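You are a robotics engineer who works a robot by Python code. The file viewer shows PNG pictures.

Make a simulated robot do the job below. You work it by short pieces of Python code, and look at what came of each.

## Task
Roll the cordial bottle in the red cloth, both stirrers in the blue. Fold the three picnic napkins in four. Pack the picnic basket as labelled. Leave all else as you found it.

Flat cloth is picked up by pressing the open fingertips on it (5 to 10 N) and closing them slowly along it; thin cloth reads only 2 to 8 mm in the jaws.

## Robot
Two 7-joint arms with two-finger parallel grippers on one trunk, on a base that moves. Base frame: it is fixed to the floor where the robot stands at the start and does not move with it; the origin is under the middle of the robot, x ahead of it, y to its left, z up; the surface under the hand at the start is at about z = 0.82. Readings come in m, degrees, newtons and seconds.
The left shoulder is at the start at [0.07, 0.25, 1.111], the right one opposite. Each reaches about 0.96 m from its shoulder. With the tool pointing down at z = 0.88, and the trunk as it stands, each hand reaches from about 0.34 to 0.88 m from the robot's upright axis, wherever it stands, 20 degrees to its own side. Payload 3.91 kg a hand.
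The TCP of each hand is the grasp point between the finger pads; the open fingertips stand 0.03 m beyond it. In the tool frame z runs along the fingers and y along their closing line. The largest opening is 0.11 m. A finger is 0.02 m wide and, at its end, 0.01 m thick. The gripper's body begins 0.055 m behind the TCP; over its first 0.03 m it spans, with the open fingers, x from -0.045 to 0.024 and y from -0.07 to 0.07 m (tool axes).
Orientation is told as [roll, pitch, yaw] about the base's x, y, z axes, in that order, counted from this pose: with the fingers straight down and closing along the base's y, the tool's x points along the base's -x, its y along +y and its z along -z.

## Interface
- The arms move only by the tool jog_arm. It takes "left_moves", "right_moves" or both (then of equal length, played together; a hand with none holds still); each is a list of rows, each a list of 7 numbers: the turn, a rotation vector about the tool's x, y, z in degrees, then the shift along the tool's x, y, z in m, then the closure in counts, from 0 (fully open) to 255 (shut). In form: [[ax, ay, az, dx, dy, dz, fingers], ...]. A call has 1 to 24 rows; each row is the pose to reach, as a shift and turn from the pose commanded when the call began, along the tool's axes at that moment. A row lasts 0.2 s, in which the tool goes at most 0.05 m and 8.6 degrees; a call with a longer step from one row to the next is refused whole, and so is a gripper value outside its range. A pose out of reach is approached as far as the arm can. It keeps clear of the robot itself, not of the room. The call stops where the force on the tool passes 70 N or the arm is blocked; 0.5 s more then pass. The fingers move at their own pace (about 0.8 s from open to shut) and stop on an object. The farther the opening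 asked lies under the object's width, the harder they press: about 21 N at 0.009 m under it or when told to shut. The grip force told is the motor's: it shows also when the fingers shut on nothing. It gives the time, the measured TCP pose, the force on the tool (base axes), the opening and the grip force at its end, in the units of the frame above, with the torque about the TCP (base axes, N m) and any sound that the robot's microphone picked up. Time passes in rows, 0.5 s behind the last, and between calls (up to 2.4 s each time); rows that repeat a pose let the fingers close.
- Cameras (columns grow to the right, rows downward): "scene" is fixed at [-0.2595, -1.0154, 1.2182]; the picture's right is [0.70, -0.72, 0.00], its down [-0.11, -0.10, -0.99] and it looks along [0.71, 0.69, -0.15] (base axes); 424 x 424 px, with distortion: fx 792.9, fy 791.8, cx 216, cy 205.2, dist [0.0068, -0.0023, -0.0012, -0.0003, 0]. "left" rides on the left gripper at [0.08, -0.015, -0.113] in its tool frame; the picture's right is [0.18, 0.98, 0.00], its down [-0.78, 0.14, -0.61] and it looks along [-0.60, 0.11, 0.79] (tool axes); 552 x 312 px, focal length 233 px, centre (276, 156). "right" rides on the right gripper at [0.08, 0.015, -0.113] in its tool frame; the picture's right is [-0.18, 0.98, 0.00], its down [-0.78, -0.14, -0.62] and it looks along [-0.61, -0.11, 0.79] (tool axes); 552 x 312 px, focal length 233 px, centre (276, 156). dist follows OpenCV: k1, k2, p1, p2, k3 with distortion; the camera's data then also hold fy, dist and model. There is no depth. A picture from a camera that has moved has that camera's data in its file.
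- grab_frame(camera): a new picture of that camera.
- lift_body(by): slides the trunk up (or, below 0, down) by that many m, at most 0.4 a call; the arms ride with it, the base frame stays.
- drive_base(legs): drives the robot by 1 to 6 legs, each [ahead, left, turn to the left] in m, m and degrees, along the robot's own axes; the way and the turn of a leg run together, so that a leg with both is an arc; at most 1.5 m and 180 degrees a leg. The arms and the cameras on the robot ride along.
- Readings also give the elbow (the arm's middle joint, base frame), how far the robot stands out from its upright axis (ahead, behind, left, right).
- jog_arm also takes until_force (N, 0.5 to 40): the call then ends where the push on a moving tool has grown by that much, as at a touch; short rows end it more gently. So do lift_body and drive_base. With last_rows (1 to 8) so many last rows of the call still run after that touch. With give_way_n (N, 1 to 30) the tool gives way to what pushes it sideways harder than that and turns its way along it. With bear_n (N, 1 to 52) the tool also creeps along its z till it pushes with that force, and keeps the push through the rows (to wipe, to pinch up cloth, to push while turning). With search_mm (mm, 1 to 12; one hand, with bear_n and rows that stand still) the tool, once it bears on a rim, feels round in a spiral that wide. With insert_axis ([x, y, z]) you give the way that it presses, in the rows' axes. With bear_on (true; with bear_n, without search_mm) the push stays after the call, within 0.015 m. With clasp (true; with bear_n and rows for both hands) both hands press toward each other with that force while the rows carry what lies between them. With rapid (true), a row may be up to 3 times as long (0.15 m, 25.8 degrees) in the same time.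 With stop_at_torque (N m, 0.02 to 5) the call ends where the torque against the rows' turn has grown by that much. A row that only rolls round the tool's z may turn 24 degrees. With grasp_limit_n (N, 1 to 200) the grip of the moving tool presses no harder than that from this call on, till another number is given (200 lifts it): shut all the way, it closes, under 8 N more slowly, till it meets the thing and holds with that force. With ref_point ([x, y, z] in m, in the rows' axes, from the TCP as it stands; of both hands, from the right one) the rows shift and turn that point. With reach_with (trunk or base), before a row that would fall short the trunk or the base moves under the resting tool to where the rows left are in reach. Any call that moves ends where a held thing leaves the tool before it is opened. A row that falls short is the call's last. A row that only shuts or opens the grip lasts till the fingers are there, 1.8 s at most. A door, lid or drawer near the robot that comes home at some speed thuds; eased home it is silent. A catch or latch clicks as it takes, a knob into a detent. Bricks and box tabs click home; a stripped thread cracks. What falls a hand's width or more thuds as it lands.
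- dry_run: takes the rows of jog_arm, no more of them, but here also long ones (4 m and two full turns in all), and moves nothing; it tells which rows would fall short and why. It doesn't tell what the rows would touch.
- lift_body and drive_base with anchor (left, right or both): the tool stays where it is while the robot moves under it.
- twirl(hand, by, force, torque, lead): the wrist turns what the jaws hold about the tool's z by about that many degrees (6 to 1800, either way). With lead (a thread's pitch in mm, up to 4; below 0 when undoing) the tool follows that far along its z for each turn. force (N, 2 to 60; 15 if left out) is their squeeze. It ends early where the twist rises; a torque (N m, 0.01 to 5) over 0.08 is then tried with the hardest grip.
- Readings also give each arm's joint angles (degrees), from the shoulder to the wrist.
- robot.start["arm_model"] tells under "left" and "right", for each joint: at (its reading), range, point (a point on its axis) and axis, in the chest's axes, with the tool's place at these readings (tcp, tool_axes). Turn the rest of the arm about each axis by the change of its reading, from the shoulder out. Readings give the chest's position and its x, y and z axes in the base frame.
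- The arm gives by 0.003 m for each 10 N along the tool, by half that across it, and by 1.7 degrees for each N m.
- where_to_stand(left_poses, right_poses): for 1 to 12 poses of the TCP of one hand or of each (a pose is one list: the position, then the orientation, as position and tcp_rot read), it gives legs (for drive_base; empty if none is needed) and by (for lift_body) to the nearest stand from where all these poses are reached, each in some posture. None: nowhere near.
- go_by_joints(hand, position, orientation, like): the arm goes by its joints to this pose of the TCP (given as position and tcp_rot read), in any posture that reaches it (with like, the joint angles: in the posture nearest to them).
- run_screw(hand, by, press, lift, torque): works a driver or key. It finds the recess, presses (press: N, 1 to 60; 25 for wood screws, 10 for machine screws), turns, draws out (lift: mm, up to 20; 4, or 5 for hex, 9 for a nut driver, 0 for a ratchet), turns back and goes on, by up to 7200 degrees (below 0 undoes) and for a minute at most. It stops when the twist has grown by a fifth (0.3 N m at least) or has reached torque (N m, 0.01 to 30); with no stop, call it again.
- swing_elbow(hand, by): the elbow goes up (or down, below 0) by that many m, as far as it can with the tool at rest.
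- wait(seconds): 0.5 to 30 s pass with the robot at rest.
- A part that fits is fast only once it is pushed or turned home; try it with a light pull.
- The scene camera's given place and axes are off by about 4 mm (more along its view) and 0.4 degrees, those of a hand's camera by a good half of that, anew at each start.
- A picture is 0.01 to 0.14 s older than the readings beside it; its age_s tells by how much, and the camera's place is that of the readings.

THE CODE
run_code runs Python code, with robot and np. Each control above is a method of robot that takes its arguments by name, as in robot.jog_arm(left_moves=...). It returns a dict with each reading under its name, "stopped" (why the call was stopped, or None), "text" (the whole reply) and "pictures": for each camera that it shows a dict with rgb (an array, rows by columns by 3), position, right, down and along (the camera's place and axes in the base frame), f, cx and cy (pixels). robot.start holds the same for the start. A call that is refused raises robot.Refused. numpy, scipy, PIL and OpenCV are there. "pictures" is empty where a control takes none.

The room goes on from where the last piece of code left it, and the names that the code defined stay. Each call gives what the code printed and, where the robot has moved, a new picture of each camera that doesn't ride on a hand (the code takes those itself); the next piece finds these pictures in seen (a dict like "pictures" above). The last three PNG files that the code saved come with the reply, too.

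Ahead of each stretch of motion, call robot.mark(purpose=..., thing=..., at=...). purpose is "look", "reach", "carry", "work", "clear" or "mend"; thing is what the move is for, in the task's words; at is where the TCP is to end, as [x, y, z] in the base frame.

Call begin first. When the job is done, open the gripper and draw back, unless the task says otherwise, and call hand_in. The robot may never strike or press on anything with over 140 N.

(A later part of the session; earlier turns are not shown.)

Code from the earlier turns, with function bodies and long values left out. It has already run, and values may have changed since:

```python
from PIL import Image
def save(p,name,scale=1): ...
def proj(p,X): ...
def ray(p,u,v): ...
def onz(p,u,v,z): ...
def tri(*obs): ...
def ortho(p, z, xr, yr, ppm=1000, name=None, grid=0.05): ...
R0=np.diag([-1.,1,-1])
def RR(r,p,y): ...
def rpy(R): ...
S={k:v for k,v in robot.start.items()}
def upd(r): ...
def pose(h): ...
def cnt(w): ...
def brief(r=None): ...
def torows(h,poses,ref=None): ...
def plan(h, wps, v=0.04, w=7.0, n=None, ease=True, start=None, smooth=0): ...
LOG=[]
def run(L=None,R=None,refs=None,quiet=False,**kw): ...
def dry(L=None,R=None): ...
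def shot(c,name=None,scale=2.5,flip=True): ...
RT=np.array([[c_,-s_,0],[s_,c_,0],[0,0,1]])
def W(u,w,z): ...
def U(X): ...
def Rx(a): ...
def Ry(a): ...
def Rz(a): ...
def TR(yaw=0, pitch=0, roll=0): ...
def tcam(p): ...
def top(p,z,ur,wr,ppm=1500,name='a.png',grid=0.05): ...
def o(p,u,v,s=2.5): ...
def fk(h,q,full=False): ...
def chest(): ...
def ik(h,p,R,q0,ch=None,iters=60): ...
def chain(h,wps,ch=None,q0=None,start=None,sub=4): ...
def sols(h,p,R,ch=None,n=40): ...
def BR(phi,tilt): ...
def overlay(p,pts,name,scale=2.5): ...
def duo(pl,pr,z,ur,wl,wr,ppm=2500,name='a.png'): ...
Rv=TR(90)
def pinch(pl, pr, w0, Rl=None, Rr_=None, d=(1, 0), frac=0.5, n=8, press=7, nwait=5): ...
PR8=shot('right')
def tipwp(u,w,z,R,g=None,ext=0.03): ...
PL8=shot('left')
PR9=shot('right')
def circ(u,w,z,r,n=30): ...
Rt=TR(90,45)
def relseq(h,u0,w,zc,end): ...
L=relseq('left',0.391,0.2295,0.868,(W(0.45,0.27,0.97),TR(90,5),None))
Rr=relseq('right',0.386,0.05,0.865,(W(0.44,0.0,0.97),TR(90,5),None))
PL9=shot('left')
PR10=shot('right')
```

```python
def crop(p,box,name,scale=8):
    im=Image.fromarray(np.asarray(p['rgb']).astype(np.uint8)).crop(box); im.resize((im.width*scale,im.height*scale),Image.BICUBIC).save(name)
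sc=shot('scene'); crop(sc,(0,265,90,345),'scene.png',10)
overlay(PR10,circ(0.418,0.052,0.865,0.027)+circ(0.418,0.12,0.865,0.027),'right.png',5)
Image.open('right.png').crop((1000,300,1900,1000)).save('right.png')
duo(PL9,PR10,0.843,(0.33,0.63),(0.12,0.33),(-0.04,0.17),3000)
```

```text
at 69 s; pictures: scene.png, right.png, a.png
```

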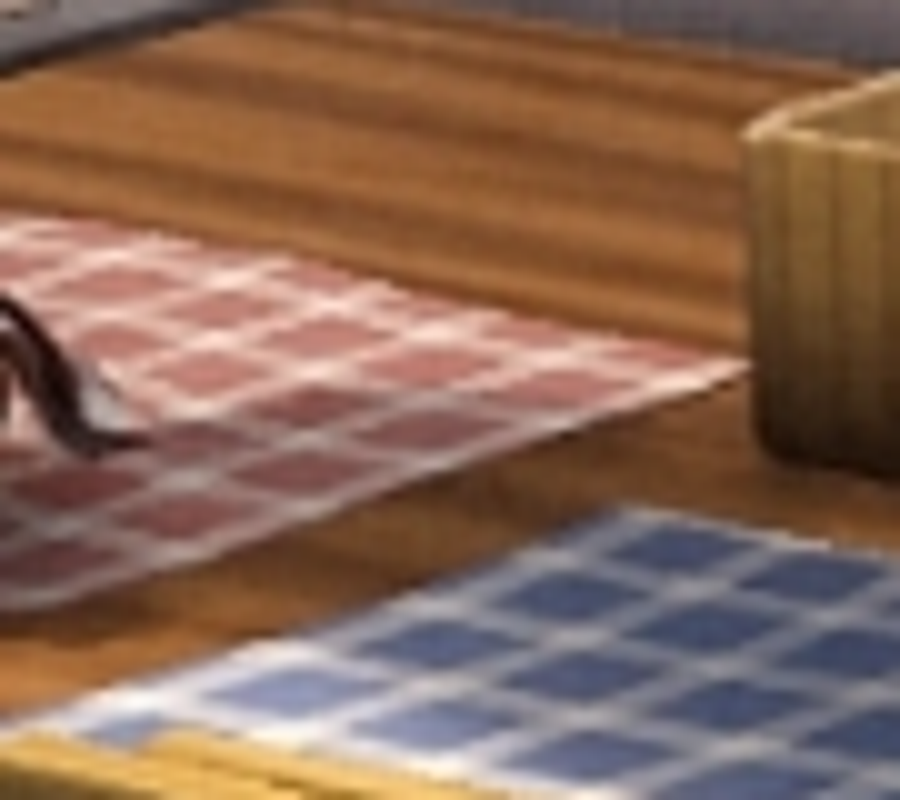

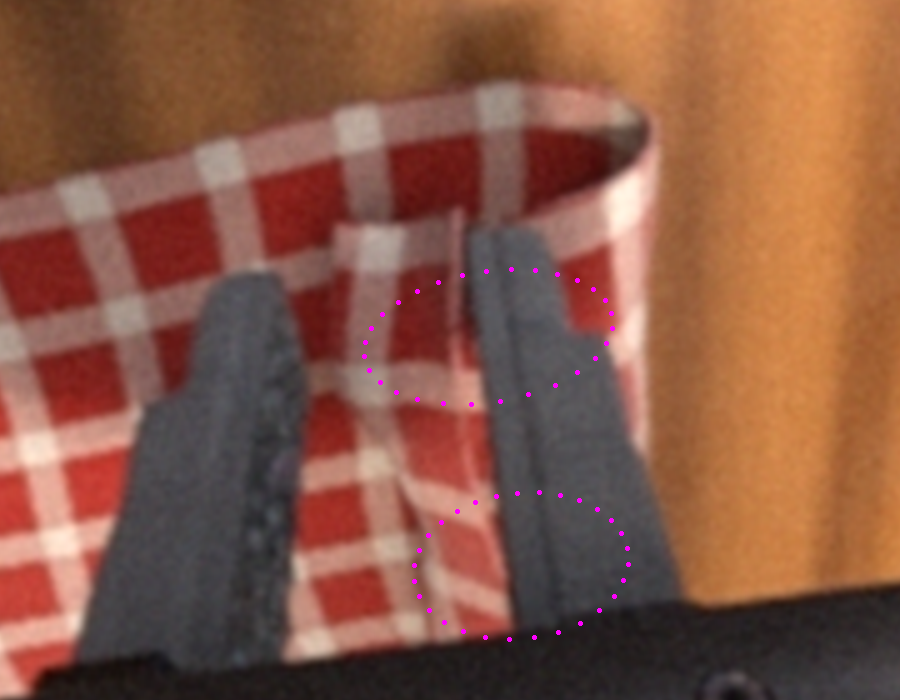

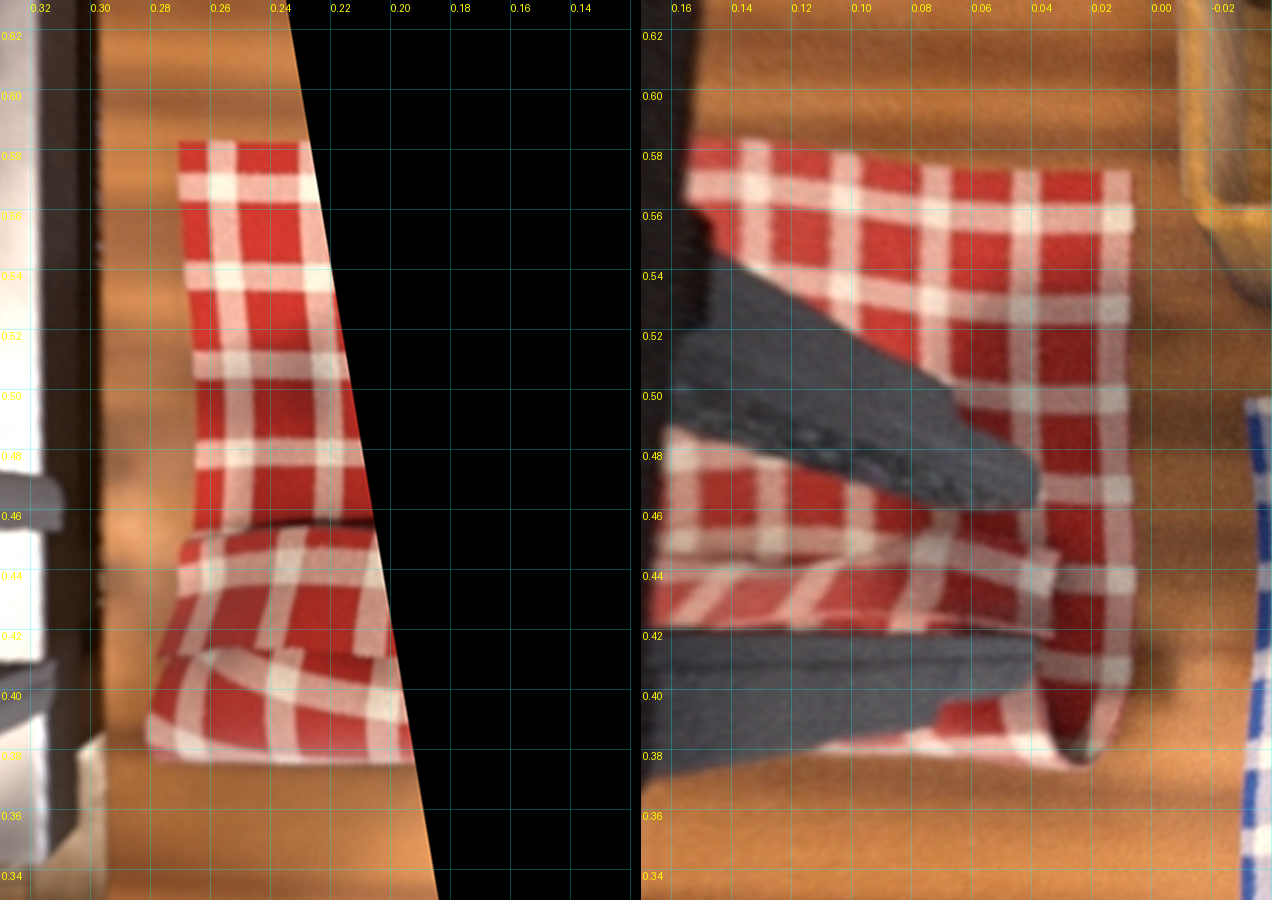

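```python
def stroke(uc,w,zc,R,g,th0=40,th1=30,n=16,rho=0.002):
    a,b=g/2+rho,g/2+0.01-rho; Rr_=R+rho
    xs=np.linspace(-b-Rr_*np.sin(np.radians(th0)),b+Rr_*np.sin(np.radians(th1)),600)
    def hz(x):
        d=min(max(0,abs(x+s_*(a+b)/2)-(b-a)/2) for s_ in(1,-1))
        return np.sqrt(max(Rr_**2-d*d,0))-rho
    zs=np.array([hz(x) for x in xs]); s=np.r_[0,np.cumsum(np.hypot(np.diff(xs),np.diff(zs)))]
    ss=np.linspace(0,s[-1],n+1)
    return [(uc+t+np.interp(t,s,xs),w,zc+np.interp(t,s,zs)+0.03) for t in ss],s[-1]
st,adv=stroke(0.418,0.115,0.868,0.0268,0.035); print(np.round(st,4),adv)
robot.mark(purpose='reach',thing='cordial bottle in the red cloth',at=list(W(*st[0])))
gg=cnt(0.035)
L=plan('left',[(W(0.39,0.15,0.955),Rv,gg),(W(st[0][0],0.115,st[0][2]+0.015),Rv,gg)],n=8)
Rr=plan('right',[(W(0.36,-0.16,0.97),Rv,cnt(0.04))],n=7)
dry(L,Rr); r=run(L,Rr)
PL10=shot('left'); overlay(PL10,circ(0.418,0.06,0.868,0.027)+circ(0.418,0.12,0.868,0.027),'left.png')
```

```text
[[0.374  0.115  0.9181]
 [0.3842 0.115  0.9212]
 [0.395  0.115  0.9234]
 [0.4062 0.115  0.9246]
 [0.4174 0.115  0.9248]
 [0.4286 0.115  0.9247]
 [0.4398 0.115  0.9238]
 [0.4507 0.115  0.9218]
 [0.4611 0.115  0.9188]
 [0.471  0.115  0.9192]
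 [0.4815 0.115  0.9221]
 [0.4924 0.115  0.9239]
 [0.5036 0.115  0.9248]
 [0.5148 0.115  0.9248]
 [0.5261 0.115  0.9245]
 [0.5372 0.115  0.9233]
 [0.5479 0.115  0.9209]] 0.09000082074770281
Traceback (most recent call last):
  File "code34", line 16, in <module>
    dry(L,Rr); r=run(L,Rr)
    ~~~^^^^^^
  File "code3", line 69, in dry
    r=robot.dry_run(**a); print(r['text'] if isinstance(r,dict) else r); return r
Refused: give rows for one hand, or as many for the one as for the other
at 69 s; pictures: none, as the robot has not moved
```

```python
Rr=plan('right',[(W(0.36,-0.16,0.97),Rv,cnt(0.04))],n=8)
dry(L,Rr); r=run(L,Rr)
PL10=shot('left'); overlay(PL10,circ(0.418,0.06,0.868,0.027)+circ(0.418,0.12,0.868,0.027),'left.png')
```

```text
every row is in reach
t 71.6 stopped: None
  left [0.3402, 0.1952, 0.9329] [0.0, -0.1, 102.6] F [-0.3, -0.1, 0.3] T [0.02, -0.06, 0.01] open 0.035 ff 0.1 j [113.0, 32.6, -115.0, 114.6, -77.1, 71.5, -14.7] elb [0.1569, 0.4981, 1.239]
  right [0.3871, -0.0773, 0.97] [0.1, 0.2, 102.7] F [-0.1, 0.3, -0.1] T [-0.03, -0.01, -0.01] open 0.0409 ff 0.1 j [107.8, 43.2, -102.6, 118.9, 101.0, -83.7, -16.0] elb [0.3421, -0.4441, 1.2001]
at 72 s; pictures: scene, left.png
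```

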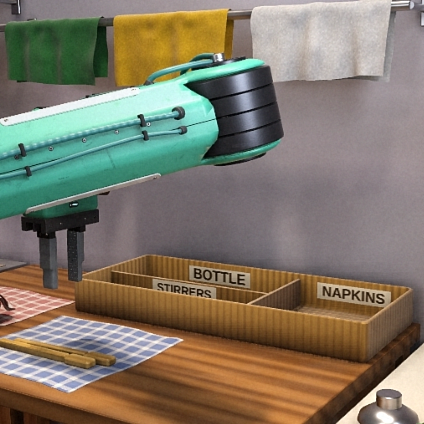

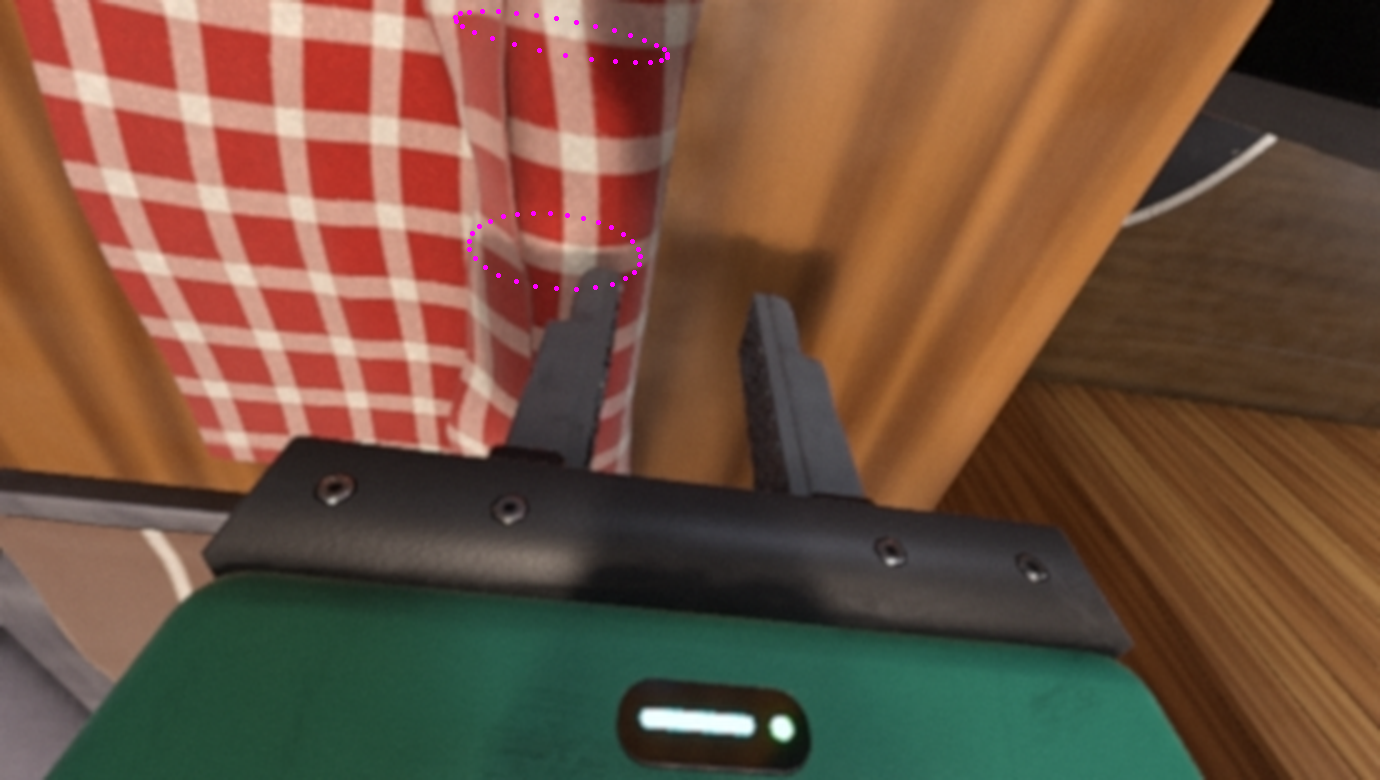

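```python
st,adv=stroke(0.4155,0.115,0.868,0.0268,0.035)
robot.mark(purpose='work',thing='cordial bottle in the red cloth',at=list(W(*st[-1])))
up=np.array([0,0,0.002])
run(plan('left',[(W(*(st[0]+up)),Rv,gg)],n=2),quiet=True); print(S['left_contact_force'])
L=[(W(*(st[0]+up)),Rv,gg)]*2+[(W(*(p+up)),Rv,gg) for p in st[1:]]
r=run(L,bear_n=5); print(U(S['left_position']))
PL11=shot('left'); overlay(PL11,circ(0.5055,0.06,0.869,0.028)+circ(0.5055,0.12,0.869,0.028),'left.png')
sc=shot('scene'); crop(sc,(0,235,120,345),'scene.png',8)
```

```text
[-0.6, -0.4, 1.9]
t 76.5 stopped: None
  left [0.5073, 0.2333, 0.9092] [0.0, 0.0, 103.1] F [0.1, -0.2, -0.6] T [0.01, 0.01, 0.0] open 0.035 ff 0.1 j [103.3, 22.9, -112.8, 80.2, -74.6, 75.2, -37.0] elb [0.2152, 0.448, 1.191]
  right [0.3871, -0.0769, 0.9697] [0.1, 0.2, 102.7] F [-0.2, 0.3, 0.1] T [-0.03, -0.02, 0.0] open 0.0409 ff 0.0 j [107.7, 43.1, -102.7, 119.1, 100.8, -83.6, -15.9] elb [0.3419, -0.4429, 1.1999]
[0.5462 0.1161 0.9092]
at 77 s; pictures: scene, left.png, scene.png
```

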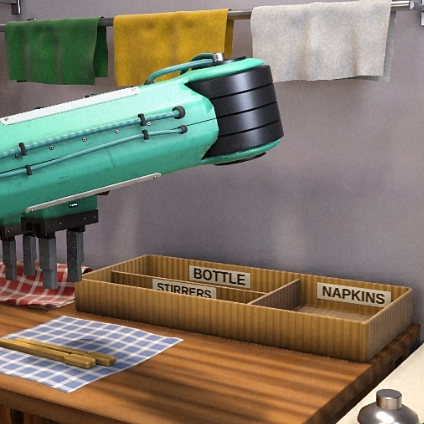

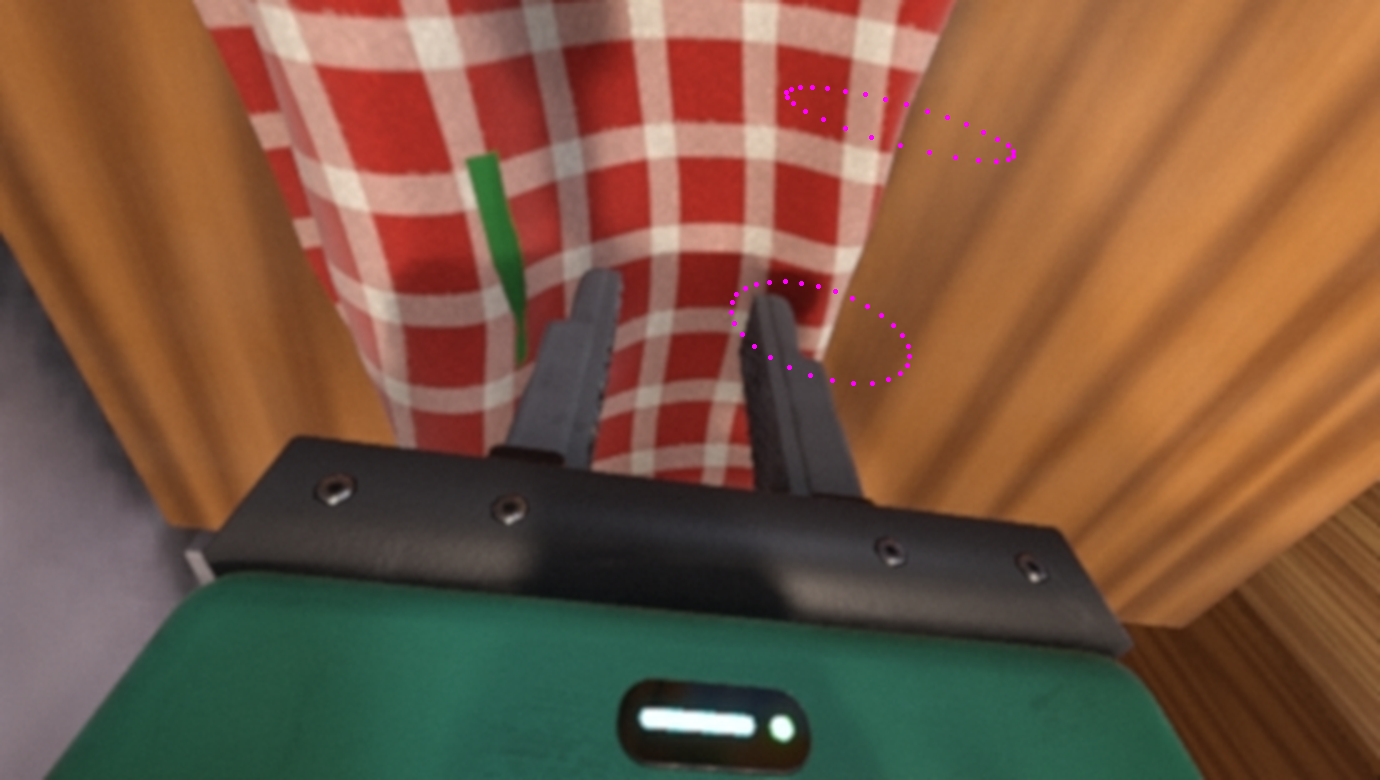

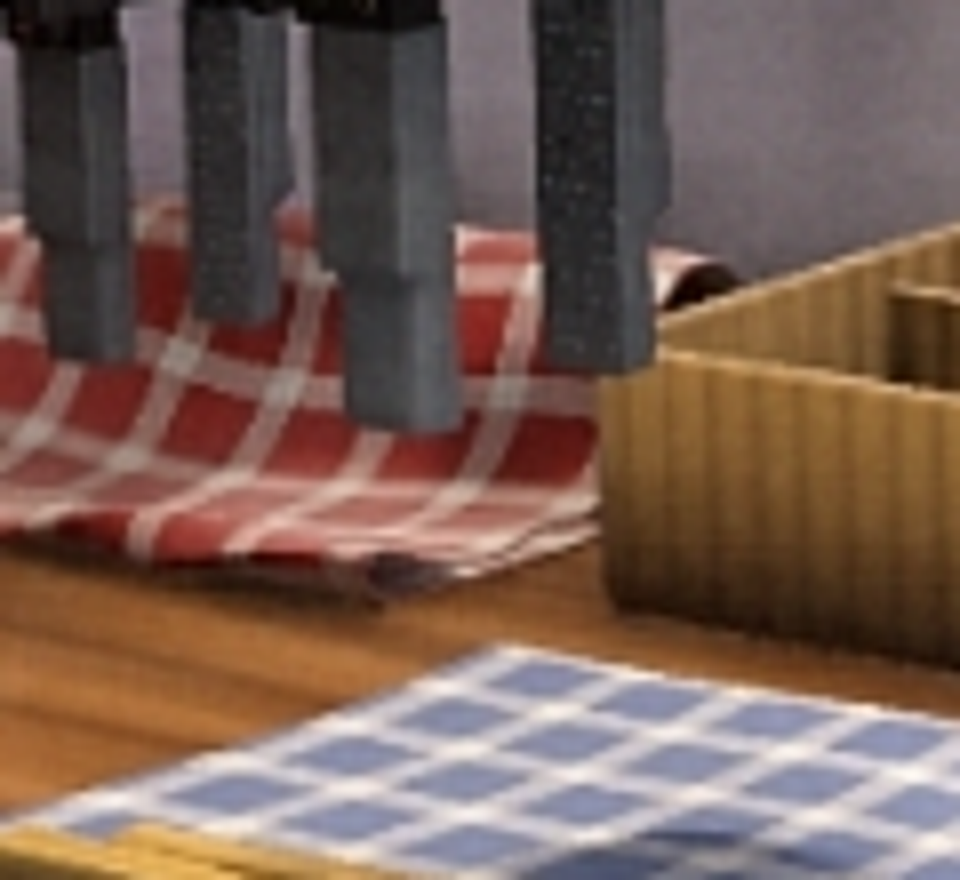

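```python
print(LOG[-1][-600:])
PR11=shot('right')
top(PL11,0.845,(0.40,0.78),(-0.02,0.30),3000,'a.png',0.02)
overlay(PL11,circ(0.60,0.085,0.868,0.025)+circ(0.60,0.155,0.868,0.025),'left.png')
```

```text
-0.0769, 0.9697]
right_tcp_rot: [0.1, 0.2, 102.7]
right_contact_force: [-0.2, 0.3, 0.1]
right_torque: [-0.03, -0.02, 0.0]
right_opening: 0.0409
right_finger_force: 0.0
right_joint angles: [107.7, 43.1, -102.7, 119.1, 100.8, -83.6, -15.9]
right_elbow: [0.3419, -0.4429, 1.1999]
left joints allow a turn about the tool's z of: [130.0, -220.0]
trunk travel left (down, up): [-0.546, 0.394]
robot x, y, heading: [-0.1252, -0.0306, 12.9]
stands out: [0.73, 0.29, 0.47, 0.59]
chest position: [-0.12, -0.0276, 1.1115]
chest axes: [[0.9747, 0.2233, -0.0044], [-0.2233, 0.9747, 0.0005], [0.0044, 0.0005, 1.0]]
at 77 s; pictures: right.png, a.png, left.png
```

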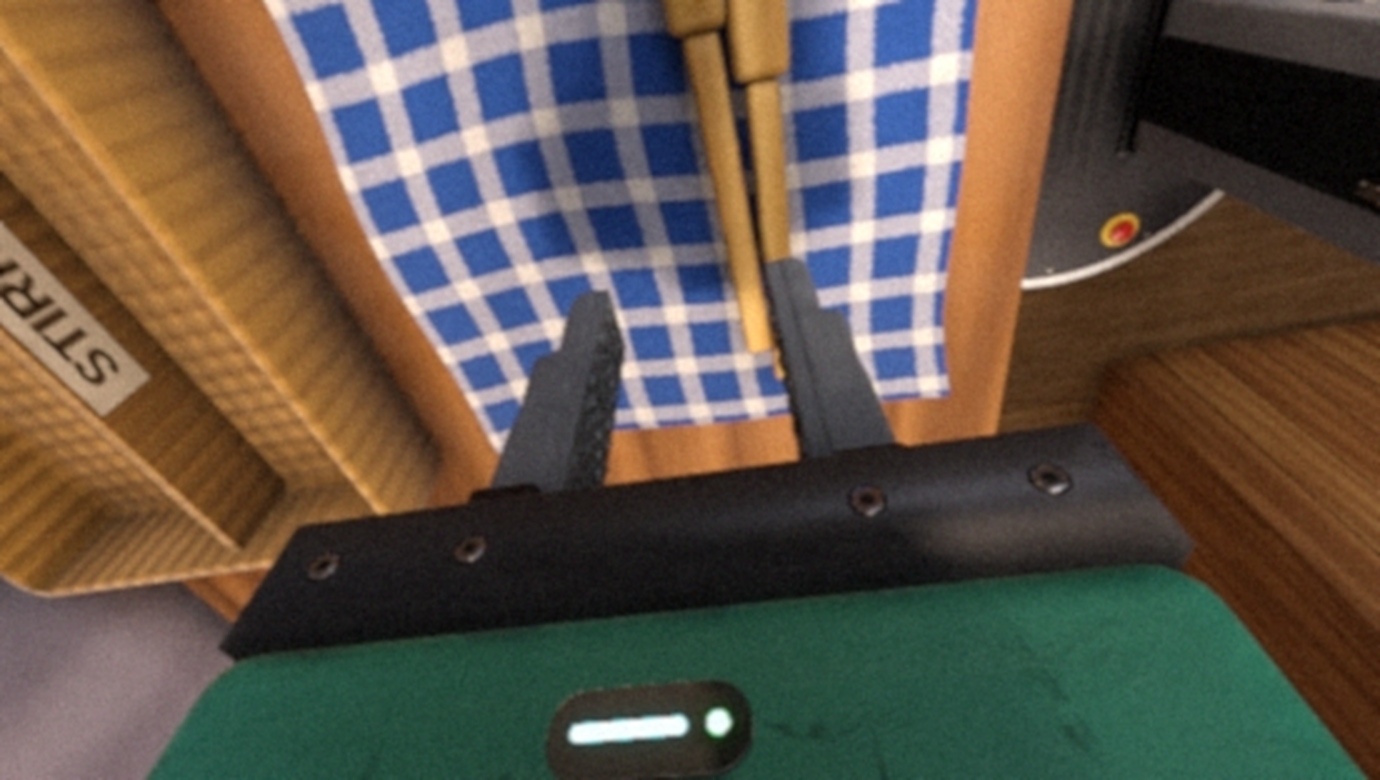

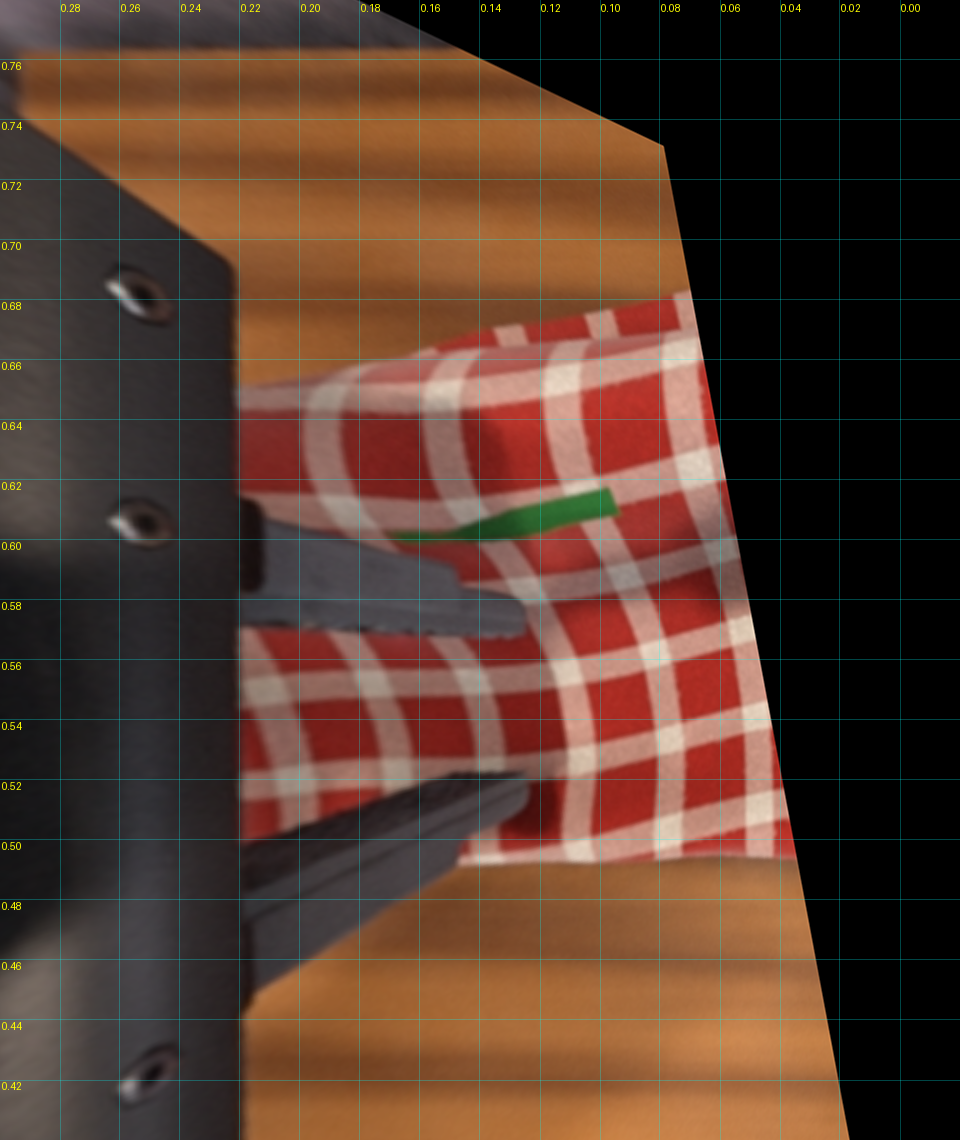

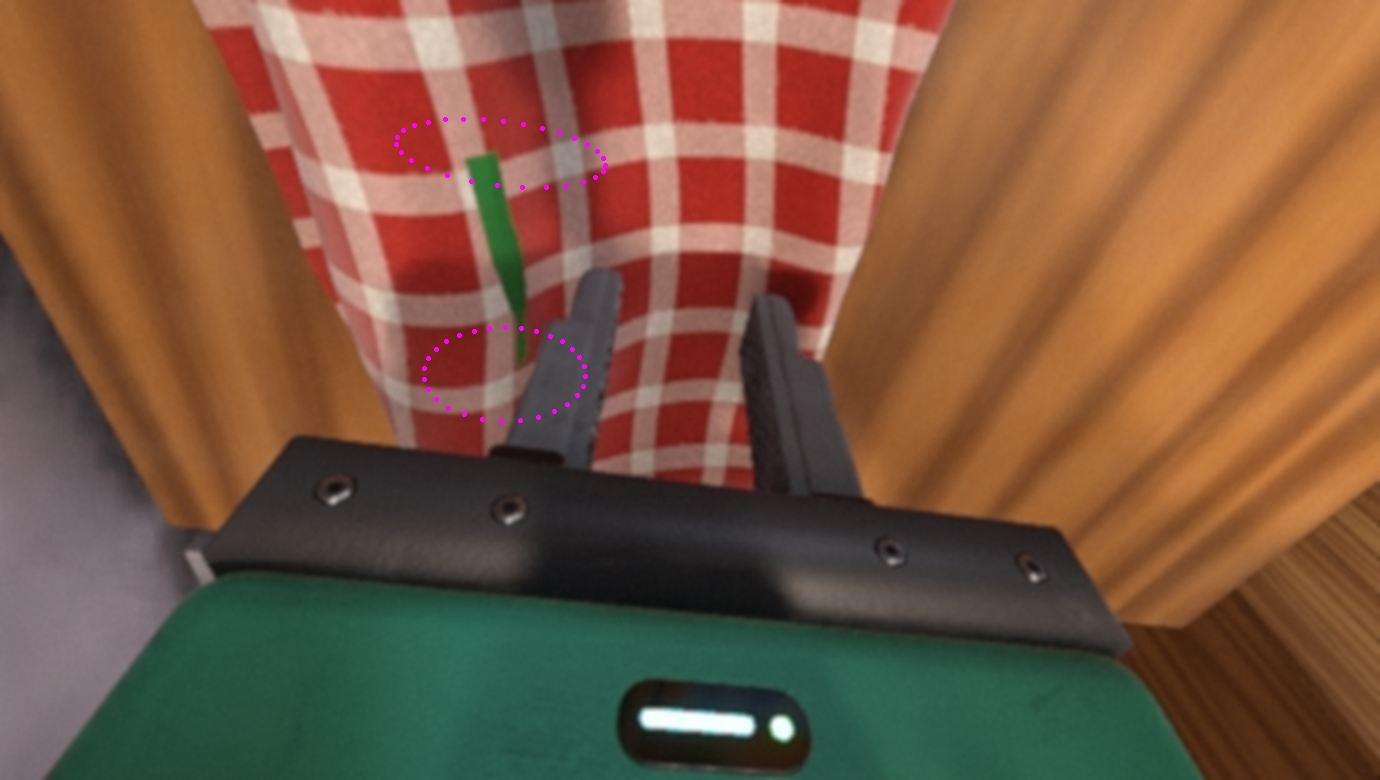

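```python
robot.mark(purpose='mend',thing='cordial bottle in the red cloth',at=list(W(0.607,0.115,0.875)))
L=plan('left',[(W(0.545,0.116,0.94),Rv,None),(W(0.575,0.116,0.955),TR(94),cnt(0.07)),(W(0.607,0.115,0.948),TR(97),cnt(0.10))],v=0.025,smooth=1)
r=run(L)
PL12=shot('left')
top(PL12,0.87,(0.46,0.74),(0.0,0.28),3000,'a.png',0.02)
```

```text
t 78.5 stopped: None
  left [0.5664, 0.2455, 0.9479] [0.1, -0.1, 109.7] F [-0.6, 0.0, 0.2] T [0.0, -0.09, 0.01] open 0.1 ff 0.0 j [103.0, 17.0, -110.4, 63.8, -71.5, 81.1, -40.2] elb [0.2352, 0.4119, 1.192]
  right [0.3869, -0.0768, 0.9698] [0.0, 0.2, 102.7] F [-0.3, 0.4, 0.1] T [-0.04, -0.03, 0.0] open 0.0409 ff 0.0 j [107.7, 43.1, -102.7, 119.1, 100.8, -83.6, -15.8] elb [0.3419, -0.4429, 1.1999]
at 79 s; pictures: scene, left.png, a.png
```

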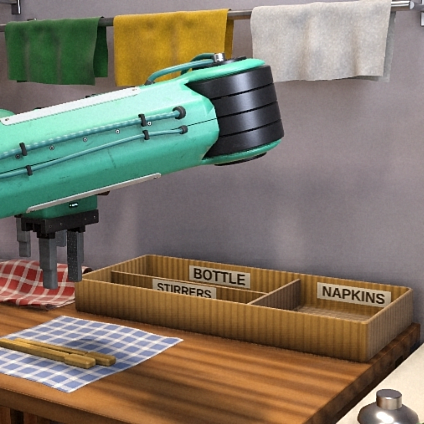

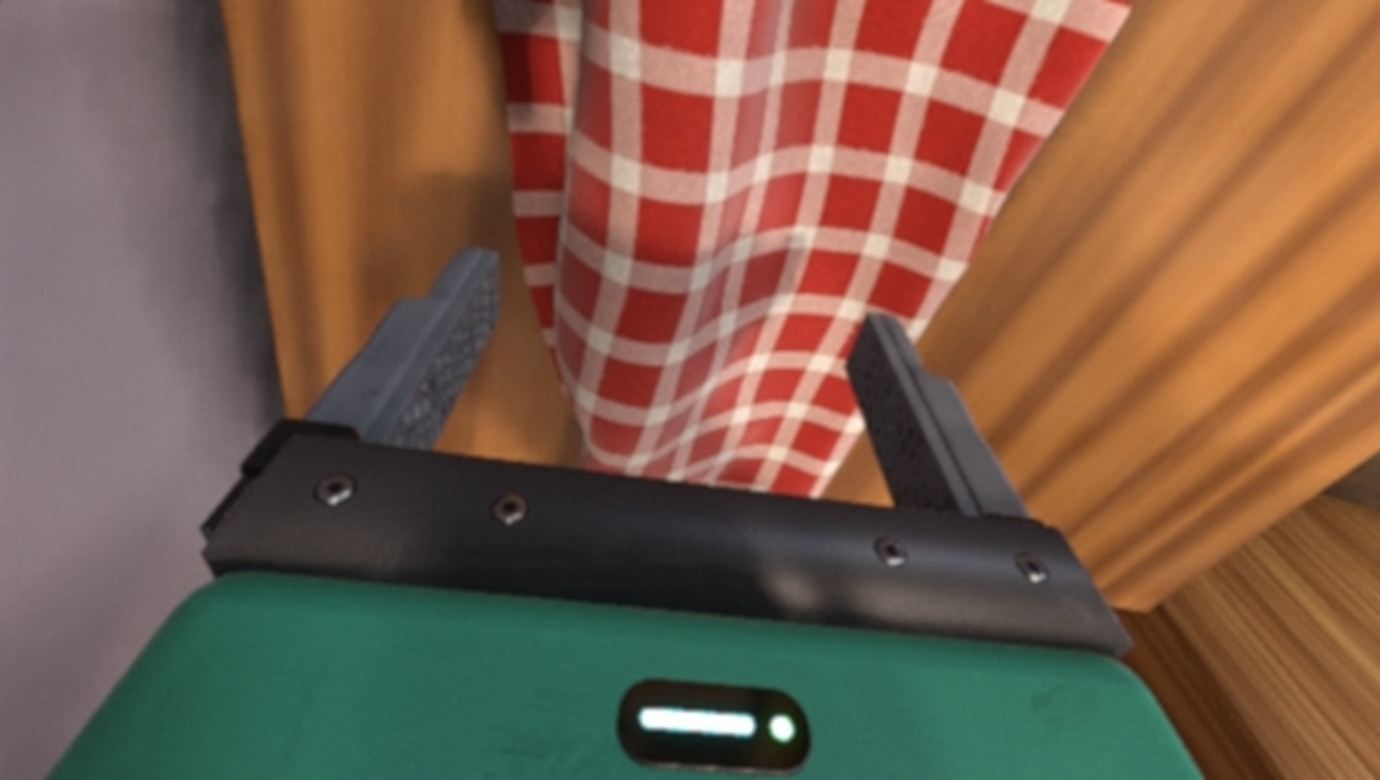

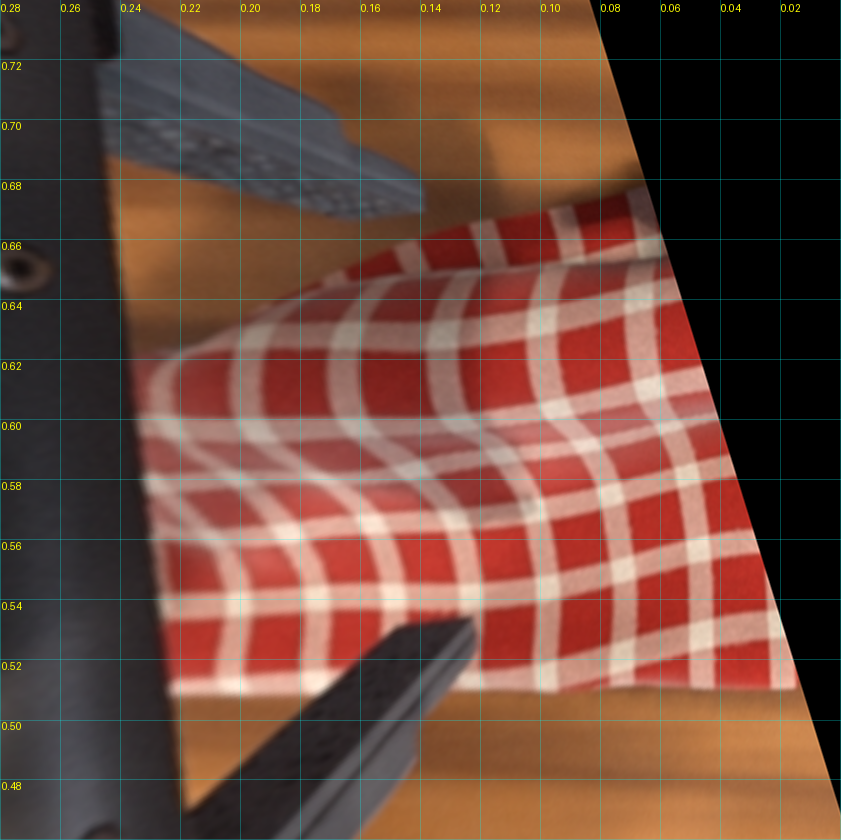

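```python
def cw(u,w,z,R,depth,g=None,lat=0): # gripper whose fingertips stand 'depth' past the centre (u,w,z)
    return (W(u,w,z)+(depth-0.03)*R[:,2]+lat*R[:,1],R,g)
Rg=RT@Rz(6)@Ry(8)@Rz(90)@R0
L=plan('left',[cw(0.622,0.118,0.905,Rg,0.013,cnt(0.08)),cw(0.622,0.118,0.867,Rg,0.013,cnt(0.078))],v=0.014)
r=run(L,quiet=True); print(S['left_contact_force'])
r=run([cw(0.622,0.118,0.867,Rg,0.013,255)])
PL13=shot('left')
```

```text
[-0.3, -0.1, 0.0]
t 81.4 stopped: None
  left [0.5833, 0.2525, 0.8838] [8.2, 0.2, 108.6] F [-0.3, 1.0, 0.7] T [-0.02, -0.06, 0.0] open 0.0515 ff 20.9 j [94.8, 11.6, -109.6, 48.8, -68.6, 85.2, -50.2] elb [0.2581, 0.38, 1.139]
  right [0.3871, -0.0769, 0.9696] [0.1, 0.2, 102.7] F [0.0, 0.4, 0.0] T [-0.05, 0.01, 0.0] open 0.0409 ff 0.1 j [107.7, 43.1, -102.7, 119.1, 100.8, -83.6, -15.8] elb [0.342, -0.4431, 1.2002]
at 81 s; pictures: scene, left.png
```

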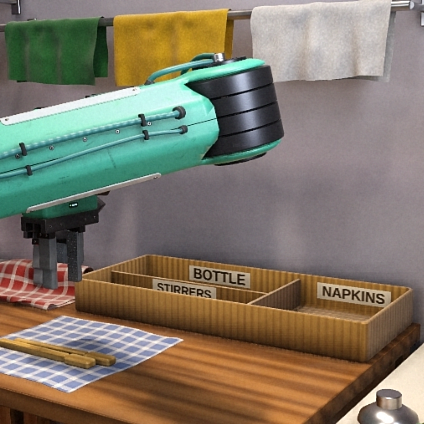

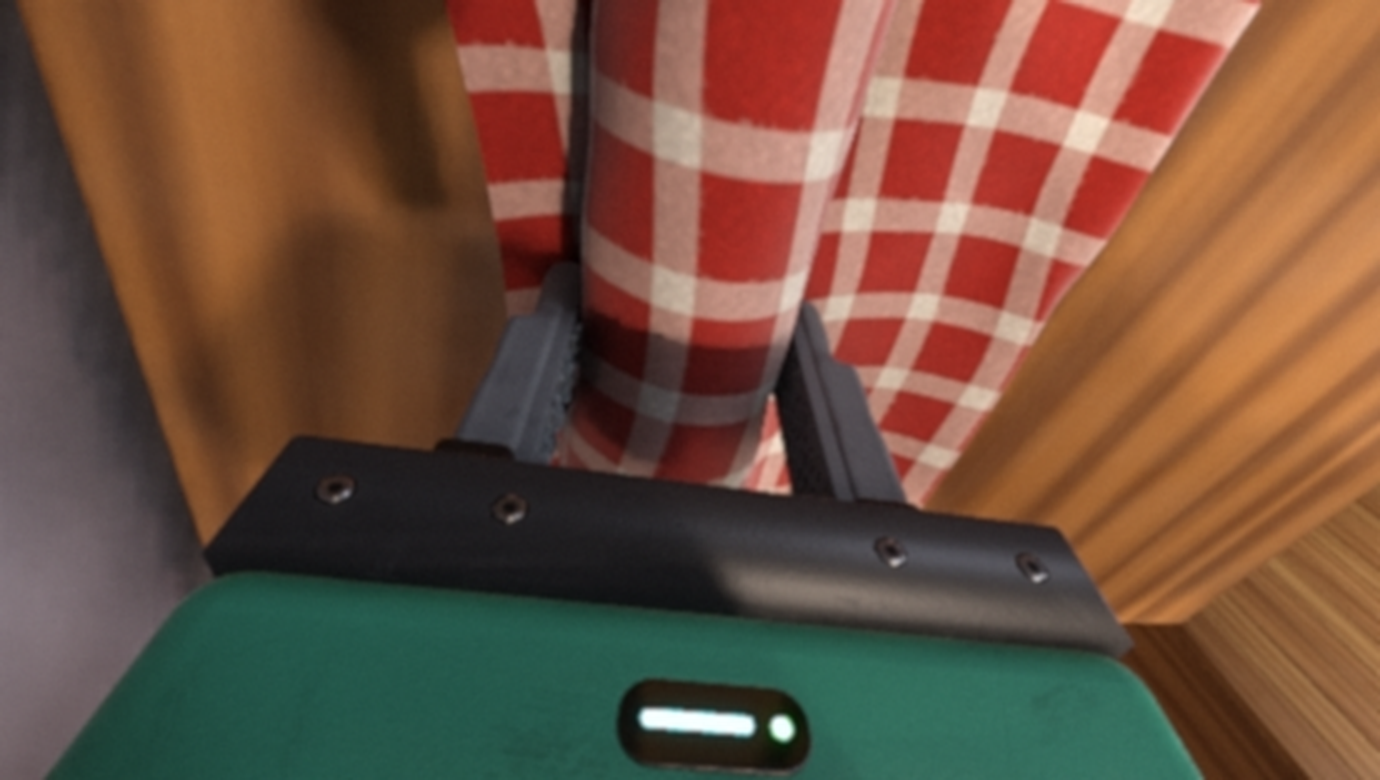

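```python
robot.mark(purpose='mend',thing='cordial bottle in the red cloth',at=list(W(0.365,0.118,0.895)))
def RG(t,y=0): return RT@Rz(y)@Ry(t)@Rz(90)@R0
L=plan('left',[cw(0.612,0.118,0.888,RG(6,5),0.013)],n=3)
r=run(L)
if r['left_contact_force'][2]<-2.5 and r['left_opening']>0.048:
    L=plan('left',[cw(0.56,0.118,0.928,RG(-2,3),0.013),cw(0.50,0.118,0.938,RG(-12,1),0.013),cw(0.44,0.118,0.92,RG(-22),0.013),cw(0.39,0.118,0.895,RG(-31),0.013),cw(0.365,0.118,0.881,RG(-35),0.013)],v=0.02,smooth=1)
    r=run(L)
PL14=shot('left')
top(PL14,0.843,(0.28,0.64),(-0.02,0.30),2500,'a.png',0.02)
```

```text
t 82.5 stopped: None
  left [0.5732, 0.2513, 0.9047] [5.9, 0.3, 107.8] F [-0.1, 0.0, -3.7] T [-0.01, -0.06, 0.0] open 0.0515 ff 20.8 j [98.3, 14.3, -110.9, 55.8, -68.4, 83.2, -47.4] elb [0.249, 0.3971, 1.161]
  right [0.3872, -0.0768, 0.9698] [0.1, 0.2, 102.7] F [-0.2, 0.3, 0.0] T [-0.03, -0.02, -0.01] open 0.0409 ff 0.0 j [107.7, 43.1, -102.6, 119.1, 100.9, -83.6, -15.8] elb [0.3419, -0.4439, 1.2]
t 86.2 stopped: None
  left [0.3197, 0.1929, 0.8953] [-35.1, -0.2, 102.8] F [-0.2, -0.3, -3.7] T [-0.02, 0.06, 0.0] open 0.0515 ff 20.7 j [111.0, 30.9, -123.2, 134.9, -129.0, 72.5, 23.8] elb [0.1689, 0.492, 1.2272]
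  right [0.3873, -0.0766, 0.9696] [0.1, 0.2, 102.7] F [-0.2, 0.3, -0.1] T [-0.03, -0.02, -0.01] open 0.0409 ff 0.1 j [107.6, 43.1, -102.7, 118.9, 100.8, -83.6, -15.9] elb [0.3419, -0.443, 1.1999]
at 86 s; pictures: scene, left.png, a.png
```

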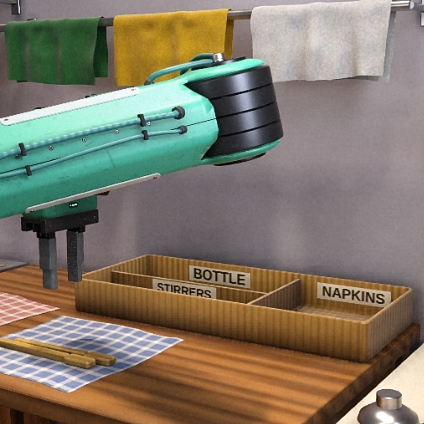

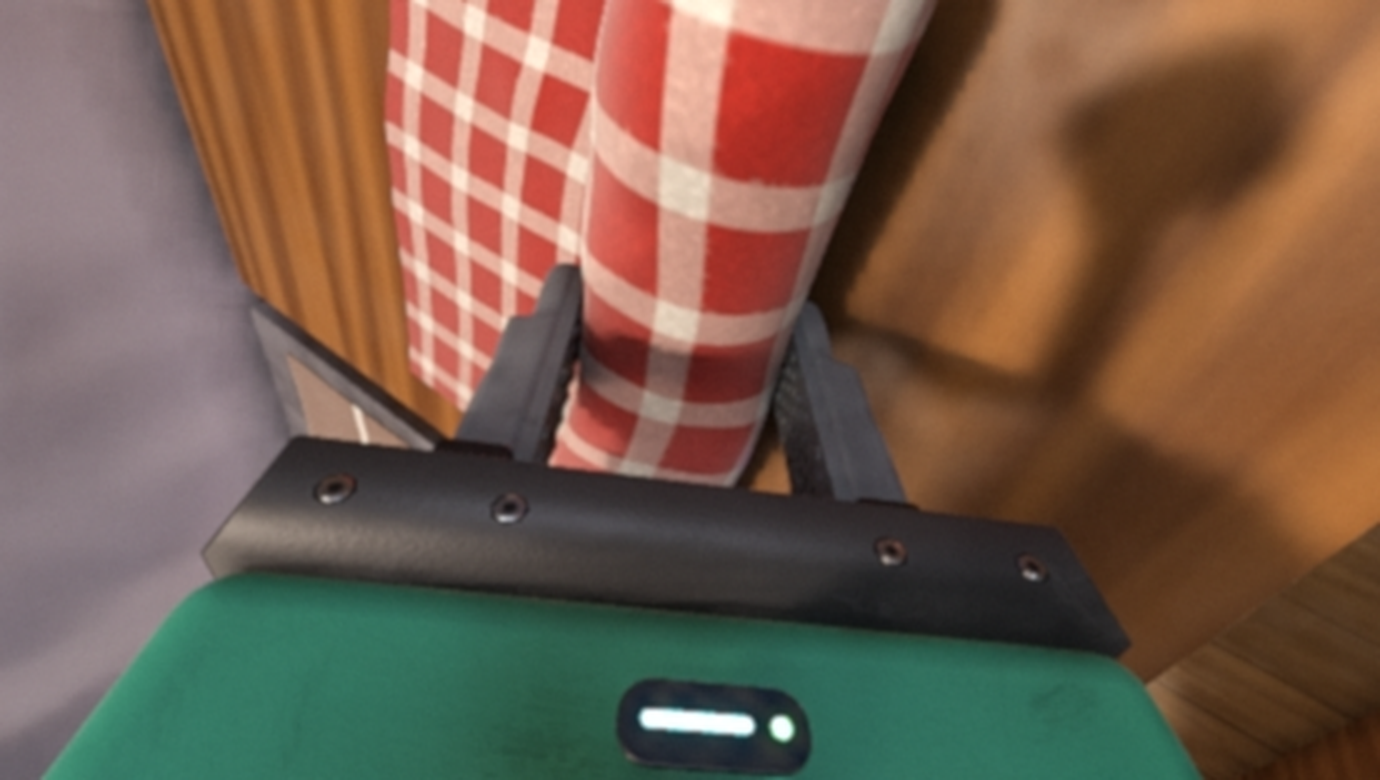

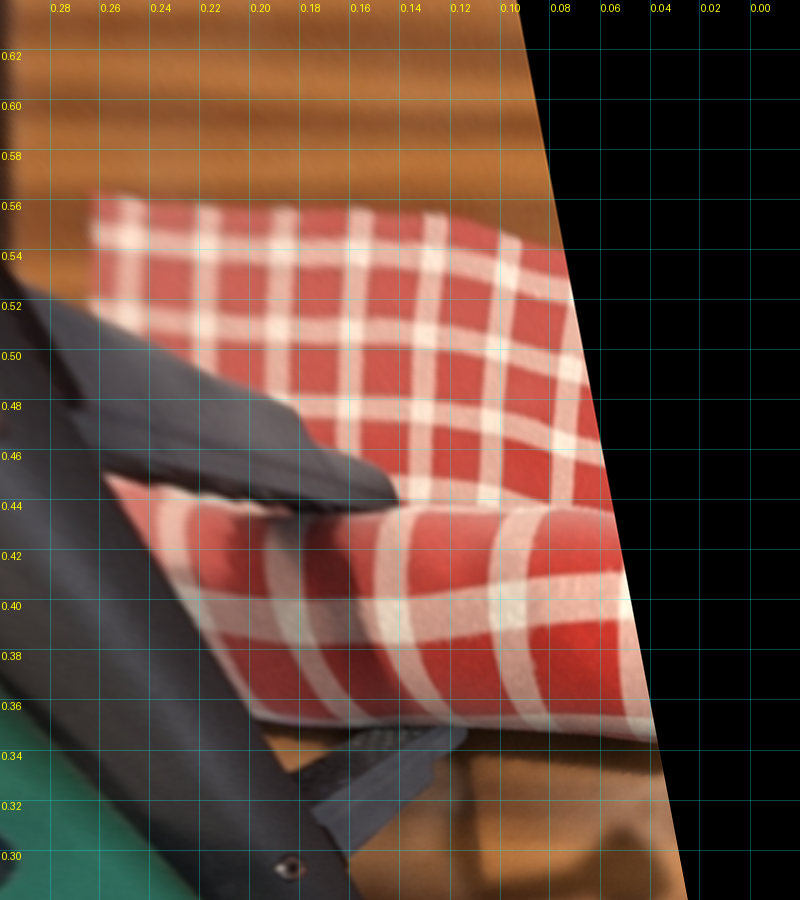

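```python
robot.mark(purpose='work',thing='cordial bottle in the red cloth',at=list(W(0.41,0.118,0.889)))
wp=[cw(0.365+a,0.118,z,RG(t),0.013) for a,z,t in[(0.006,0.881,-20),(0.013,0.880,-5),(0.023,0.877,12),(0.031,0.8755,24),(0.037,0.8745,32)]]
L=plan('left',wp,n=12)
r=run(L)
PL15=shot('left')
top(PL15,0.843,(0.28,0.64),(-0.02,0.30),2500,'a.png',0.02)
```

```text
t 89.2 stopped: None
  left [0.3751, 0.2049, 0.8894] [32.1, 0.1, 102.6] F [-0.5, 0.4, -2.8] T [0.05, -0.1, 0.04] open 0.0515 ff 21.2 j [100.4, 25.3, -114.1, 87.5, -52.6, 89.3, -36.6] elb [0.2091, 0.463, 1.169]
  right [0.387, -0.0767, 0.9697] [0.1, 0.2, 102.7] F [-0.2, 0.2, -0.1] T [-0.01, -0.02, -0.01] open 0.0409 ff 0.1 j [107.7, 43.1, -102.6, 119.0, 100.9, -83.7, -15.9] elb [0.3419, -0.443, 1.1999]
at 89 s; pictures: scene, left.png, a.png
```

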